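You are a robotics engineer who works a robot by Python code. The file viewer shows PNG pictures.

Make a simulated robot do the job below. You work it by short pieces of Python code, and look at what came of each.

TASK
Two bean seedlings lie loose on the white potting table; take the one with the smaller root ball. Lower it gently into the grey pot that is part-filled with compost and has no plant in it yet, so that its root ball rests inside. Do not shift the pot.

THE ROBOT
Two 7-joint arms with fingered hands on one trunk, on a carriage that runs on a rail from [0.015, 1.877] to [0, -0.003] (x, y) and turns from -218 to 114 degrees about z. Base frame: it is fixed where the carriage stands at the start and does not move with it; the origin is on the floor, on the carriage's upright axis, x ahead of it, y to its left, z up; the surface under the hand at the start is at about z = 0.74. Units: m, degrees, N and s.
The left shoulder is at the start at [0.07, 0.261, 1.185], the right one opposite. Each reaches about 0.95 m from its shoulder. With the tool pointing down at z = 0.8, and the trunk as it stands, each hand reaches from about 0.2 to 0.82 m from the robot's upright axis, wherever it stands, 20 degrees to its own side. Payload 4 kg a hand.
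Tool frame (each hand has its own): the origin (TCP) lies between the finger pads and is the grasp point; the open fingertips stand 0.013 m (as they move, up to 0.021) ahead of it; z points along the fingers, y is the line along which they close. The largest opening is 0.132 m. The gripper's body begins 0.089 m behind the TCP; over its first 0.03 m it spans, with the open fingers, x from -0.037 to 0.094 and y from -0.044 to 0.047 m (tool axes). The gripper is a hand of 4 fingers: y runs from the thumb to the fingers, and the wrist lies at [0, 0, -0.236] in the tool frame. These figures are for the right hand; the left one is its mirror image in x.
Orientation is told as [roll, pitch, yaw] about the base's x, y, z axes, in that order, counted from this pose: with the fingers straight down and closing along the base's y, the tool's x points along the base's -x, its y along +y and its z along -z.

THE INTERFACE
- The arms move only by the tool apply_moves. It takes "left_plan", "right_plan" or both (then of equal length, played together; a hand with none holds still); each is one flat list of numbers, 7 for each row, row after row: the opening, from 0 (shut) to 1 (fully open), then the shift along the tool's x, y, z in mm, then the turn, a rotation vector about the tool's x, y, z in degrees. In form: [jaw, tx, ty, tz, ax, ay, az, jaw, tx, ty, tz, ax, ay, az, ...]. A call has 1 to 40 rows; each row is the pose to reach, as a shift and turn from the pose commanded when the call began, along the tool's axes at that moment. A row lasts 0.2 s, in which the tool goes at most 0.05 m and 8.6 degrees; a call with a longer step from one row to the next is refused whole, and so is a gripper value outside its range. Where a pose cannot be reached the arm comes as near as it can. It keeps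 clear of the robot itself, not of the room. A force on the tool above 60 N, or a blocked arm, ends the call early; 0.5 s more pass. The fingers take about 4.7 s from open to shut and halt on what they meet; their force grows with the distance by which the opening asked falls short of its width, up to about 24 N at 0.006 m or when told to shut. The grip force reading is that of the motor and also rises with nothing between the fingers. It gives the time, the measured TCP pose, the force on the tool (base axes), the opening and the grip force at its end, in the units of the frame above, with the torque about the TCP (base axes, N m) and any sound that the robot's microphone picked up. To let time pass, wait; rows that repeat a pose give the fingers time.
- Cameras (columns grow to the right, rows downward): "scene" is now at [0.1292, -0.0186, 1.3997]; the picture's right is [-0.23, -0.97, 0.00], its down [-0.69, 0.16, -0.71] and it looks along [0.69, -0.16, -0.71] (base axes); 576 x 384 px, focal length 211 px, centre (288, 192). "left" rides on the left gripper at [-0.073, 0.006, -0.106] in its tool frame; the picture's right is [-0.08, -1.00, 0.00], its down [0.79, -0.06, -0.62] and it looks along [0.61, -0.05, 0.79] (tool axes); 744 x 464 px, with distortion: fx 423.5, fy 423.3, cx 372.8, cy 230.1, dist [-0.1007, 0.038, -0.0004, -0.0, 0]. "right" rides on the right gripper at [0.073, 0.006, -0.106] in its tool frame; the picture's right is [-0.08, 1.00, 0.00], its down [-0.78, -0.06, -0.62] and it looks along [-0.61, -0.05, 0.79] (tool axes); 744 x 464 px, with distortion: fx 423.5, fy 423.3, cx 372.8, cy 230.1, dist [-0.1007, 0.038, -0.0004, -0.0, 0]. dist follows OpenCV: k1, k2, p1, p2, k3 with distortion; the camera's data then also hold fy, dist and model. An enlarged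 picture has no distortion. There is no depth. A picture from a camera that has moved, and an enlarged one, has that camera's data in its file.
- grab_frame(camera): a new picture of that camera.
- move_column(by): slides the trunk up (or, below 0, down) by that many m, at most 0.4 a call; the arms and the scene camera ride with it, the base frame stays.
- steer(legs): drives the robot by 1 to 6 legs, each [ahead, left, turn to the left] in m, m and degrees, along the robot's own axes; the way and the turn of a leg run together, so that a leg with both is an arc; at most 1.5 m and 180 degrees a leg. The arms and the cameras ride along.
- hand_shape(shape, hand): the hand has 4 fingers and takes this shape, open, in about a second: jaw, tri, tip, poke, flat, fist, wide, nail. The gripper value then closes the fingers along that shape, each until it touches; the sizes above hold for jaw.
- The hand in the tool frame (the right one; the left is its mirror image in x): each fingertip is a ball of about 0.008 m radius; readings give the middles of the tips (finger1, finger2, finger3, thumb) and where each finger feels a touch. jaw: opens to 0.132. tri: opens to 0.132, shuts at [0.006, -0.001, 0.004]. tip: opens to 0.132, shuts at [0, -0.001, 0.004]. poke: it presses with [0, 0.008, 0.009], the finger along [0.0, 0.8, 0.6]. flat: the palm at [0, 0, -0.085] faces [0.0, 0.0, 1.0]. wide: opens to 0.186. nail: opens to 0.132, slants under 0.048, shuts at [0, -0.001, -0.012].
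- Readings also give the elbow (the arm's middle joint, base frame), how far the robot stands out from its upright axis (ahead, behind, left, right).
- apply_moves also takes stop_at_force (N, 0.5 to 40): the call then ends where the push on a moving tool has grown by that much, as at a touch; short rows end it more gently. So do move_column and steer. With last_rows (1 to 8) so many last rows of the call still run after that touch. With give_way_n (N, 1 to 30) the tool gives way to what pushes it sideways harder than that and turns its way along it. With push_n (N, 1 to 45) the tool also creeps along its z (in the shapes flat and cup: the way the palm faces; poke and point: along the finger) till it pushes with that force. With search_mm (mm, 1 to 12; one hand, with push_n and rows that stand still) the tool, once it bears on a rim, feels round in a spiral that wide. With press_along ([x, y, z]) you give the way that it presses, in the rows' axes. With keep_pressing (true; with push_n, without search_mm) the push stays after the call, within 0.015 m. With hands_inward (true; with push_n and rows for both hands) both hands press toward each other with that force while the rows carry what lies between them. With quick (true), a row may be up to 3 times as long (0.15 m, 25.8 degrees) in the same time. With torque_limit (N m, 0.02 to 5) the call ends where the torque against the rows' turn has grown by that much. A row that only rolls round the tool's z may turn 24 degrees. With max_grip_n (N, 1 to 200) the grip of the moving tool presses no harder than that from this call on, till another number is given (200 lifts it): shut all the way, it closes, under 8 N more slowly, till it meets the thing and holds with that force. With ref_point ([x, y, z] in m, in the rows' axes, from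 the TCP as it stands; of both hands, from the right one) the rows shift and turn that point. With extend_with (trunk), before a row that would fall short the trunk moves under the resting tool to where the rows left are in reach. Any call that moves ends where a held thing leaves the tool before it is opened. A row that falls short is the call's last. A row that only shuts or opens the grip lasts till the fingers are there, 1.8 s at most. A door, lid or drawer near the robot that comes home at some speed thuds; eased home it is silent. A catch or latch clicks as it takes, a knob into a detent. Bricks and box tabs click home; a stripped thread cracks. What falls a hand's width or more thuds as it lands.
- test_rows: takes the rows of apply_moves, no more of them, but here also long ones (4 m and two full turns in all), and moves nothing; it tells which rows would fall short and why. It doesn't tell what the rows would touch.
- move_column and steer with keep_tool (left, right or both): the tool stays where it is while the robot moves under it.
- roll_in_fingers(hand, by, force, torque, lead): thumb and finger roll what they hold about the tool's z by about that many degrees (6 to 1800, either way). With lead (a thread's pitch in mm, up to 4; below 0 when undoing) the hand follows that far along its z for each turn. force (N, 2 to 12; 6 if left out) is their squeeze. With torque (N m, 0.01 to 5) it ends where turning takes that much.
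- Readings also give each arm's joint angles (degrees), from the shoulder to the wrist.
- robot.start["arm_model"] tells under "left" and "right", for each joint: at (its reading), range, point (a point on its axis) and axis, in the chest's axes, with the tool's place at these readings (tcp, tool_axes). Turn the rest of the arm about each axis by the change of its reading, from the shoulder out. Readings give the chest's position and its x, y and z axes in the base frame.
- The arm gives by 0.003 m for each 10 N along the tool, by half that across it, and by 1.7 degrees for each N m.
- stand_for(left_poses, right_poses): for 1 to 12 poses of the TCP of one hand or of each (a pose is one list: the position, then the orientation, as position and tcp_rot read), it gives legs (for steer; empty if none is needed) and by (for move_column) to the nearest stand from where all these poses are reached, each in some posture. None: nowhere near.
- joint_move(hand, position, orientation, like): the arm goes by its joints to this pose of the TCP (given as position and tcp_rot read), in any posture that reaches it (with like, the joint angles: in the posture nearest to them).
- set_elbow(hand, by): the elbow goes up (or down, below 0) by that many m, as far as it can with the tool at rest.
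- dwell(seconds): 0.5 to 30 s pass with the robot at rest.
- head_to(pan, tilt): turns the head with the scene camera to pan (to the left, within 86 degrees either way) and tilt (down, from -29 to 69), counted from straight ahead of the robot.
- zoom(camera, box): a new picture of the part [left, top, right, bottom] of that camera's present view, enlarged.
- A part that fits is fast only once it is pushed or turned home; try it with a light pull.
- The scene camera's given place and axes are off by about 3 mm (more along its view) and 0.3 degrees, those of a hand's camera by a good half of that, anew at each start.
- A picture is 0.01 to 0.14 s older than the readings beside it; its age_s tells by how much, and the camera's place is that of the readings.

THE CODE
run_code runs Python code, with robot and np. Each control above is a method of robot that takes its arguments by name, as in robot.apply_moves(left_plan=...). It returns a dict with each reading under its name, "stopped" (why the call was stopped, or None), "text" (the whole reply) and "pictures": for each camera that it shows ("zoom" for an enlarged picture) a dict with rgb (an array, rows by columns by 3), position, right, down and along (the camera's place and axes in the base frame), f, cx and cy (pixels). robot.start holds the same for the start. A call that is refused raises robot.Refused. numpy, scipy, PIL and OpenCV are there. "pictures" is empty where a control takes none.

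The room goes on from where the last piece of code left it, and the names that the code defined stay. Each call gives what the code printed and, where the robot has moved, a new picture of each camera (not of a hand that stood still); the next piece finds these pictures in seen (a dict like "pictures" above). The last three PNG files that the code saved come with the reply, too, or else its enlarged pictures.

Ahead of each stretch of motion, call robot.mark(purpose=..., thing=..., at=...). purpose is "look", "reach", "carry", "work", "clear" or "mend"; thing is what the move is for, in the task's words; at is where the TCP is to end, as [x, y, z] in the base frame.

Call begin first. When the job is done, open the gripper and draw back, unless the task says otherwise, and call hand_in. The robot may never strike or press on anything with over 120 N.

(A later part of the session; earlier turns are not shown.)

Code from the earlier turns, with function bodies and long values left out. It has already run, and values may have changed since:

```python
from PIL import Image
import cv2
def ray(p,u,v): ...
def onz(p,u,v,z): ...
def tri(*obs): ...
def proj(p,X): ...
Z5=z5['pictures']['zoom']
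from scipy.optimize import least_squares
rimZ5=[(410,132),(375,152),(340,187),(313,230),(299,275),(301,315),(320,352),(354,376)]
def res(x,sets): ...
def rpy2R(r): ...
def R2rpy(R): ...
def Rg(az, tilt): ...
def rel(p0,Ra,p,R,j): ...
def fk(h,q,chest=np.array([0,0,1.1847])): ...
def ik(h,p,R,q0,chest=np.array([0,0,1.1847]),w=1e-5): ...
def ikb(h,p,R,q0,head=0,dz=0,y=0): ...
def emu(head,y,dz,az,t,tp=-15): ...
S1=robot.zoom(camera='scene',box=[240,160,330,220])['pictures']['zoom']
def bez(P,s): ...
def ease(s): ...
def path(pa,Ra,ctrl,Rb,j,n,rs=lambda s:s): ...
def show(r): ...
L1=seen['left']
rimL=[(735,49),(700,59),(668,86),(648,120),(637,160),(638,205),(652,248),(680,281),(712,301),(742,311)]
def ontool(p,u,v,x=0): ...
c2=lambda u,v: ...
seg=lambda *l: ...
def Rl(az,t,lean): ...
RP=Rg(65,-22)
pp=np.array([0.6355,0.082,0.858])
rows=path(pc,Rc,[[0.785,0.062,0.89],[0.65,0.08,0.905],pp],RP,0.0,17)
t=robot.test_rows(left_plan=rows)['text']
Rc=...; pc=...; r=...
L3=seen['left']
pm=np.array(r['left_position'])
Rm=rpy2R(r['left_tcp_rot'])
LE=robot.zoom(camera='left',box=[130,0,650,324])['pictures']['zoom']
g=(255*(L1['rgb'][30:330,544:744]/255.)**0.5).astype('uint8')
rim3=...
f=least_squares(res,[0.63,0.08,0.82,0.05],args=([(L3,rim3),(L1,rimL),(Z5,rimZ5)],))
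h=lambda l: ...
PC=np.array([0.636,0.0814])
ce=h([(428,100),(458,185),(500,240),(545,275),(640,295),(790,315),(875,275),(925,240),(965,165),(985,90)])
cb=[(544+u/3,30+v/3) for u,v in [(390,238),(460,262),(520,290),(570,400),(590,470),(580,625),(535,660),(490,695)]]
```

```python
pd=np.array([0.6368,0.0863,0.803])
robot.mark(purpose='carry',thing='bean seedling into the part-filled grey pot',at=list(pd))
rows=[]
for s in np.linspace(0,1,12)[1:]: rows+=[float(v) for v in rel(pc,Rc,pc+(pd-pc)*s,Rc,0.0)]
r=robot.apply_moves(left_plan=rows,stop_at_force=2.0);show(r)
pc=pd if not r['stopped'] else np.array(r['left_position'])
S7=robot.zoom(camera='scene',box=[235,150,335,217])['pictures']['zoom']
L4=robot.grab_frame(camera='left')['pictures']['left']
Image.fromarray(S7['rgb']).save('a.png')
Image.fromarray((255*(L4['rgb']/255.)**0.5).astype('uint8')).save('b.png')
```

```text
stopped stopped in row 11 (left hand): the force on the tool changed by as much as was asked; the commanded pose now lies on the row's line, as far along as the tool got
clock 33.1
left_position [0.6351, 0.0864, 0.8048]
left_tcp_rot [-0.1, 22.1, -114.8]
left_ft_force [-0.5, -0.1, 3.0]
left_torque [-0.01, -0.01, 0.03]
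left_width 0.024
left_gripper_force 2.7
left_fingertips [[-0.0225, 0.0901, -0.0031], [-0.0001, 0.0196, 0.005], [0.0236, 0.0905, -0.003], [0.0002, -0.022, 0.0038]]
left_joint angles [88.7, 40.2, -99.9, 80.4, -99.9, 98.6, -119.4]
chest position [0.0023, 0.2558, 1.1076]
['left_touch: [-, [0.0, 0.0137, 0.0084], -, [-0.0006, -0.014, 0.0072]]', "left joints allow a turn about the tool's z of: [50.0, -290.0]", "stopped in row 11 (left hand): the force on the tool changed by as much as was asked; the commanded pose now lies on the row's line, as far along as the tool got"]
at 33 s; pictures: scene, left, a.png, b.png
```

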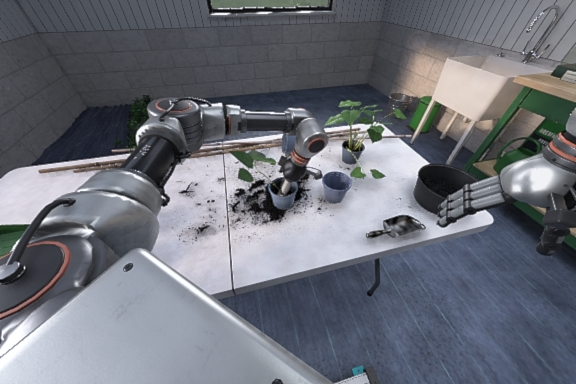

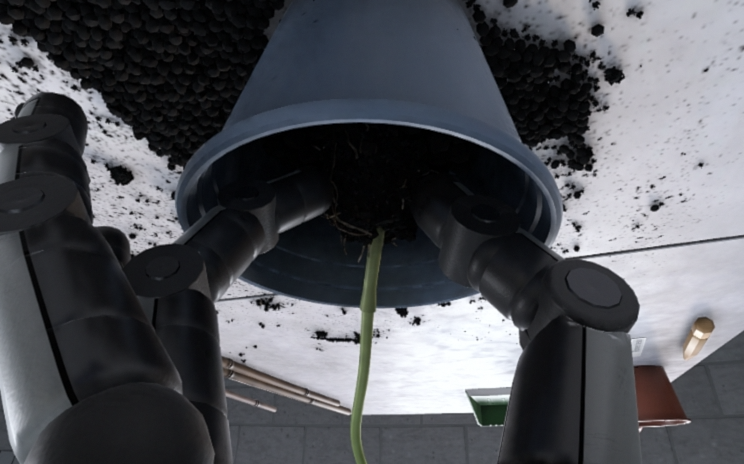

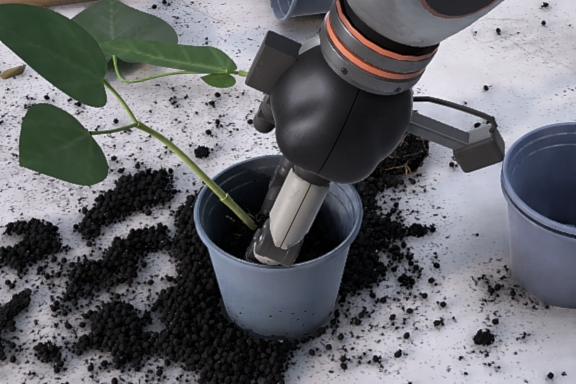

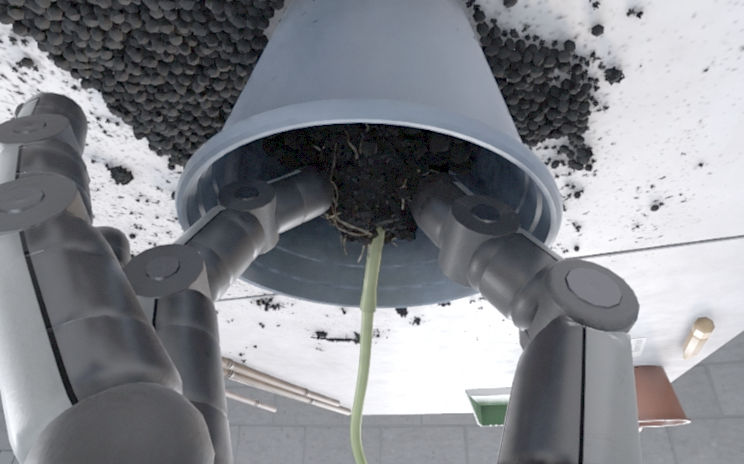

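```python
robot.mark(purpose='clear',thing='bean seedling in the grey pot',at=list(pc))
r=robot.apply_moves(left_plan=[0.275,0,0,0,0,0,0]);show(r)
S8=robot.zoom(camera='scene',box=[220,145,335,222])['pictures']['zoom']
L5=robot.grab_frame(camera='left')['pictures']['left']
Image.fromarray(S8['rgb']).save('a.png')
Image.fromarray((255*(L5['rgb']/255.)**0.5).astype('uint8')).save('b.png')
```

```text
stopped None
clock 35.0
left_position [0.6369, 0.0858, 0.8052]
left_tcp_rot [0.0, 22.0, -114.7]
left_ft_force [1.0, 0.9, 8.3]
left_torque [-0.07, 0.16, -0.02]
left_width 0.0334
left_gripper_force 0.1
left_fingertips [[-0.023, 0.1004, -0.0105], [-0.0002, 0.0199, 0.0034], [0.0229, 0.0998, -0.0101], [-0.0002, -0.0246, 0.0015]]
left_joint angles [88.8, 40.2, -99.8, 80.4, -99.8, 98.7, -119.5]
chest position [0.0018, 0.256, 1.1076]
['left_mean force: [0.84, 0.52, 4.96]', 'left_touch: [-, [-0.0022, 0.0476, -0.0172], -, [-0.0028, -0.0462, -0.0166]]', "left joints allow a turn about the tool's z of: [50.0, -290.0]"]
at 35 s; pictures: scene, left, a.png, b.png
```

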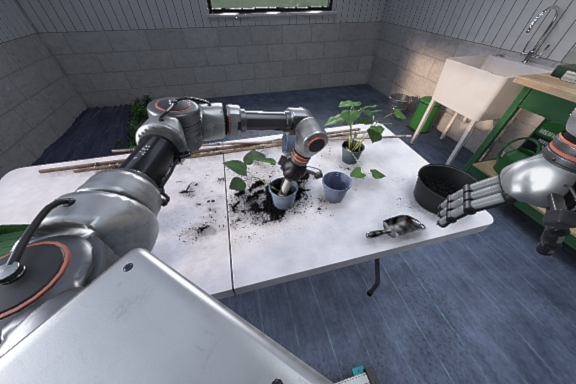

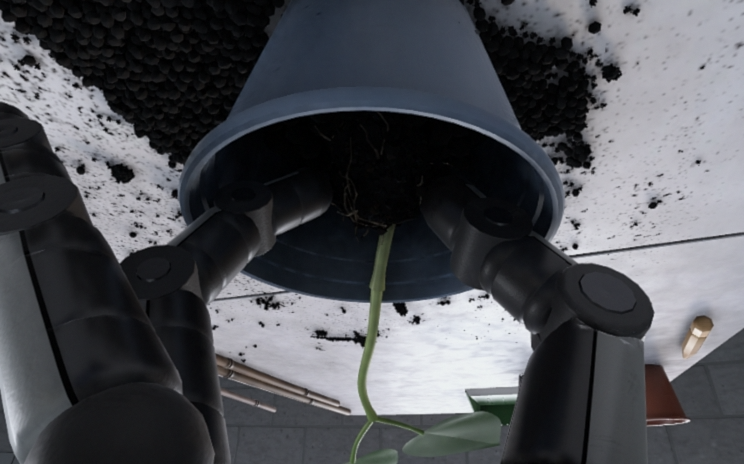

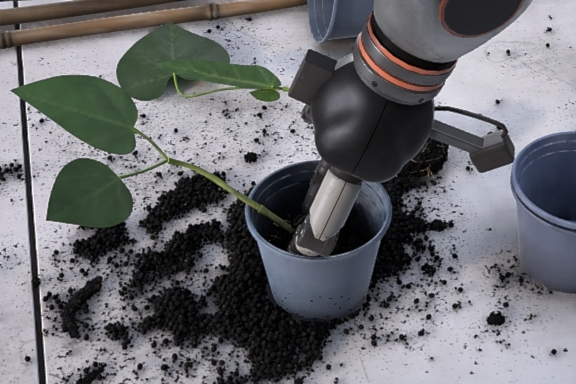

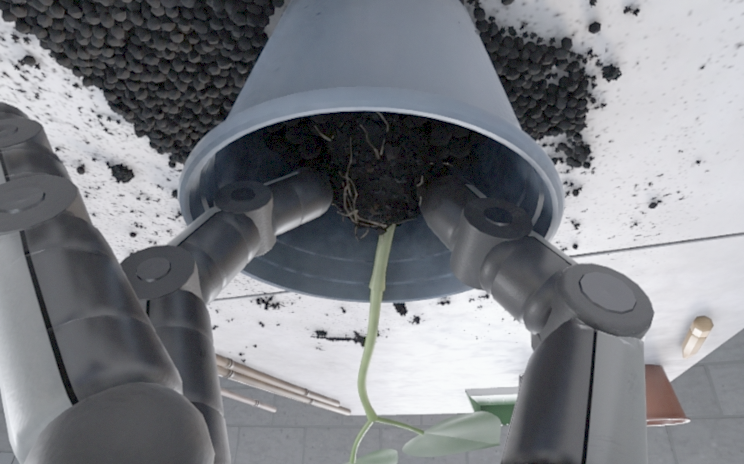

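```python
robot.mark(purpose='clear',thing='bean seedling in the grey pot',at=list(pc-0.008*Rc[:,2]))
rows=[]
for d in (0.5,1.5,3,5.5,8): rows+=[0.22,0,0,-d,0,0,0]
r=robot.apply_moves(left_plan=rows);show(r)
S9=robot.zoom(camera='scene',box=[220,145,335,222])['pictures']['zoom']
L6=robot.grab_frame(camera='left')['pictures']['left']
Image.fromarray(S9['rgb']).save('a.png')
def rimov(P,g=0.5):
    I=(255*(P['rgb']/255.)**g).astype('uint8').copy()
    for a in np.linspace(0,2*np.pi,60):
        u=proj(P,[PC[0]+0.0505*np.cos(a),PC[1]+0.0505*np.sin(a),0.8205]);cv2.circle(I,(int(round(u[0])),int(round(u[1]))),1,(255,0,0),-1)
    return I
Image.fromarray(np.vstack([rimov(L4)[:330],rimov(L5)[:330],rimov(L6)[:330]])).save('b.png')
```

```text
stopped stopped in row 5 (left hand): the held thing left the tool; the commanded pose is now the measured one
clock 36.8
left_position [0.6353, 0.0845, 0.8091]
left_tcp_rot [-0.2, 22.1, -114.9]
left_ft_force [-0.2, 0.5, -0.4]
left_torque [-0.01, 0.03, 0.0]
left_width 0.0297
left_gripper_force 0.1
left_fingertips [[-0.0236, 0.1024, -0.0123], [0.0005, 0.0221, 0.005], [0.0235, 0.1014, -0.0114], [0.0003, -0.0237, 0.004]]
left_joint angles [89.2, 39.9, -99.7, 80.3, -99.7, 99.2, -119.3]
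chest position [0.0024, 0.2558, 1.1076]
["left joints allow a turn about the tool's z of: [50.0, -290.0]", 'stopped in row 5 (left hand): the held thing left the tool; the commanded pose is now the measured one']
at 37 s; pictures: scene, left, a.png, b.png
```

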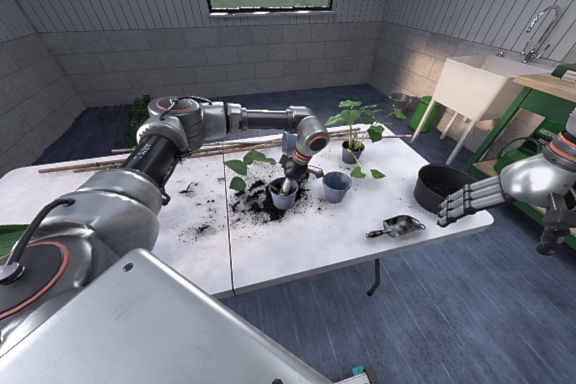

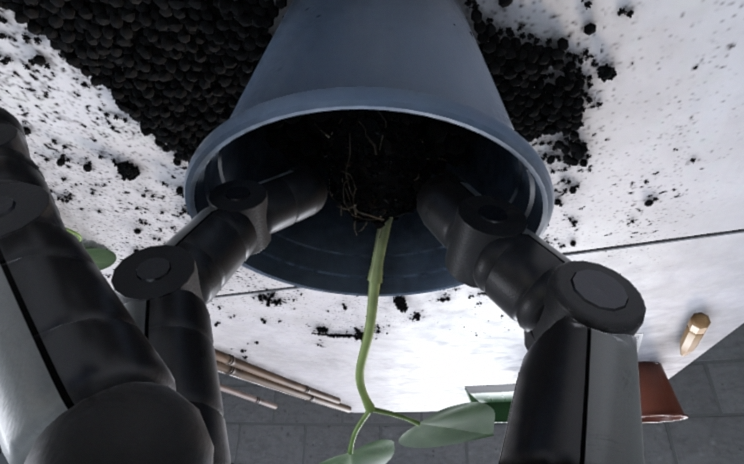

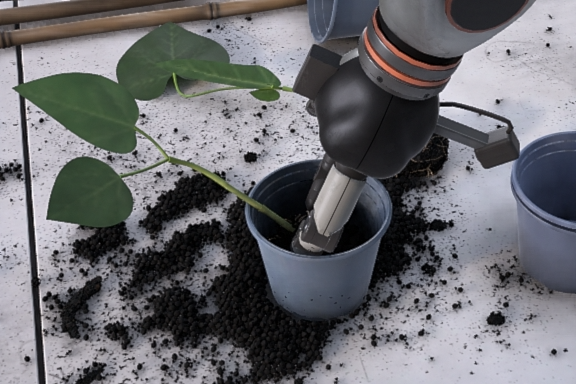

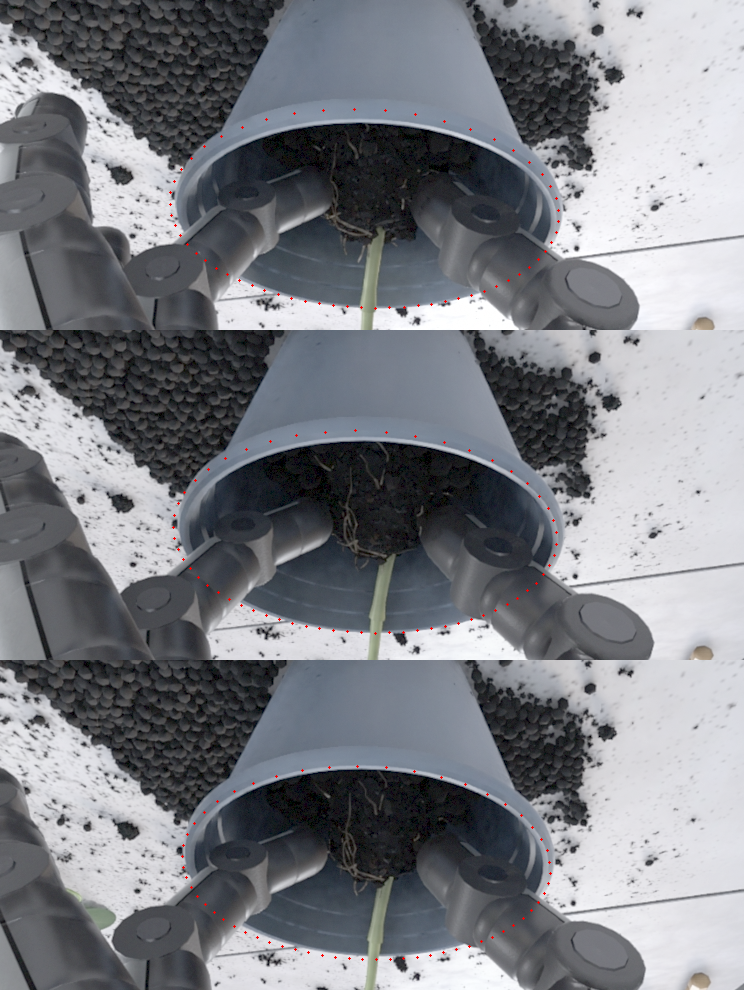

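```python
pc=np.array(r['left_position']);Rc=rpy2R(r['left_tcp_rot'])
pe=np.array([0.595,0.02,0.965]);Re=Rg(65,-8)
rows=np.array(path(pc,Rc,[pc-0.08*Rc[:,2],pe],Re,0.22,16,rs=lambda s:(s-0.25)/0.75)).reshape(-1,7)
rows[rows[:,3]<-32,0]=0.75
rows=[float(v) for v in rows.ravel()]
t=robot.test_rows(left_plan=rows)['text'];print(t)
if t.startswith('every'):
    robot.mark(purpose='clear',thing='bean seedling in the grey pot',at=list(pe))
    r=robot.apply_moves(left_plan=rows);show(r)
    S10=robot.zoom(camera='scene',box=[240,160,330,220])['pictures']['zoom']
    S11=robot.zoom(camera='scene',box=[200,110,400,243])['pictures']['zoom']
    Image.fromarray(np.vstack([S1['rgb'],(255*(S10['rgb']/255.)**0.7).astype('uint8')])).save('a.png')
    Image.fromarray(S11['rgb']).save('b.png')
```

```text
every row is in reach
left fingertips at the last pose, as now bent (base frame): [[0.677, -0.046, 0.974], [0.615, 0.011, 0.96], [0.696, -0.005, 0.98], [0.573, 0.03, 0.962]]
stopped None
clock 42.6
left_position [0.5934, 0.0205, 0.9669]
left_tcp_rot [0.2, 8.3, -114.8]
left_ft_force [-0.2, 0.7, -0.4]
left_torque [-0.05, 0.0, 0.0]
left_width 0.0965
left_gripper_force 0.2
left_fingertips [[-0.0236, 0.1024, -0.0123], [0.0001, 0.0561, 0.0057], [0.0235, 0.1014, -0.0114], [0.0004, -0.0583, 0.0046]]
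left_joint angles [100.4, 38.0, -91.3, 80.3, -86.8, 103.7, -118.1]
chest position [0.0022, 0.2558, 1.1077]
["left joints allow a turn about the tool's z of: [50.0, -290.0]"]
at 43 s; pictures: scene, left, a.png, b.png
```

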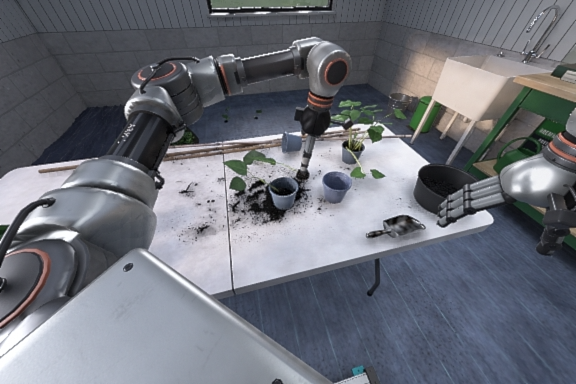

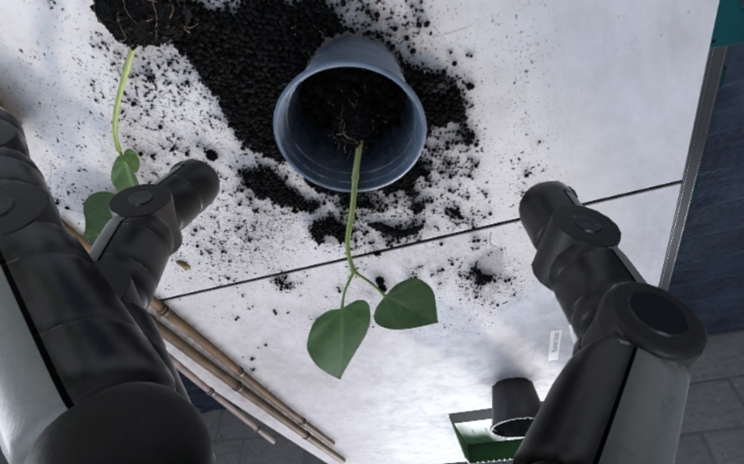

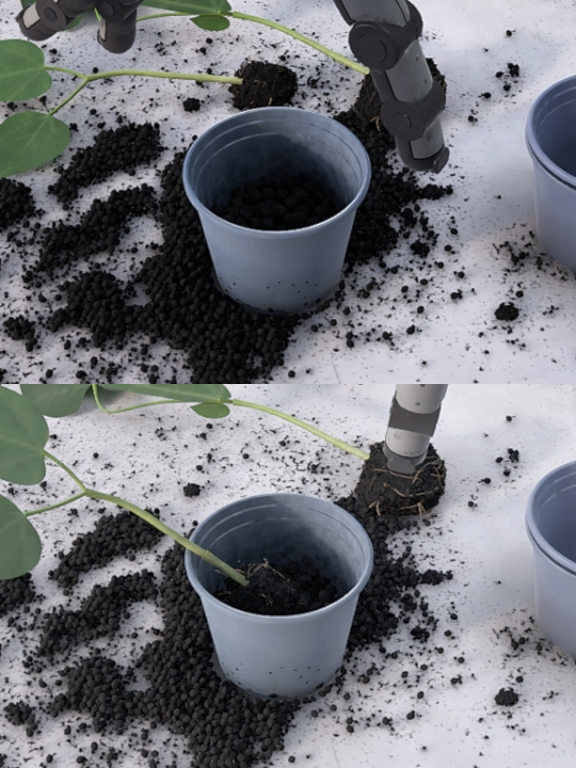

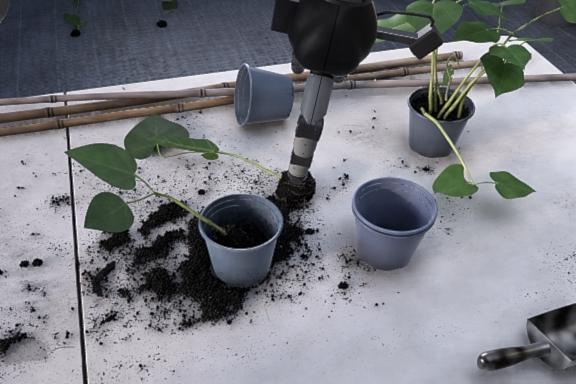

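```python
L7=seen['left']
print('stem base',tri((L7,360,143),(S10,246,583-384)))
rim7=[(273,125),(283,92),(312,70),(350,62),(390,71),(418,97),(427,128),(416,162),(390,183),(350,192),(310,182),(283,157)]
f=least_squares(lambda x:res([x[0],x[1],0.8205,x[2]],[(L7,rim7)]),[.63,.08,.05]);print(f.x.round(4),PC)
F=robot.zoom(camera='left',box=[220,30,490,200])['pictures']['zoom']
Image.fromarray((255*(F['rgb']/255.)**0.55).astype('uint8')).save('a.png')
```

```text
stem base (array([0.6347, 0.0979, 0.8021]), [0.0031, 0.0031])
[0.6357 0.0805 0.051 ] [0.636  0.0814]
at 45 s; pictures: a.png
```

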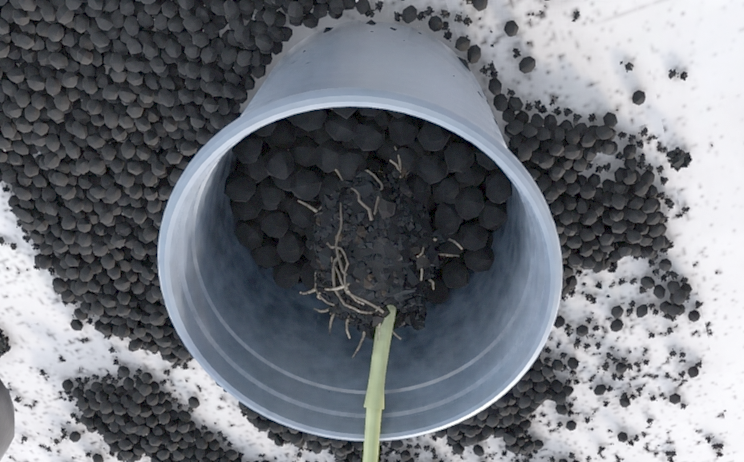

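Request:
hand_in()

```text
Handed in.
```

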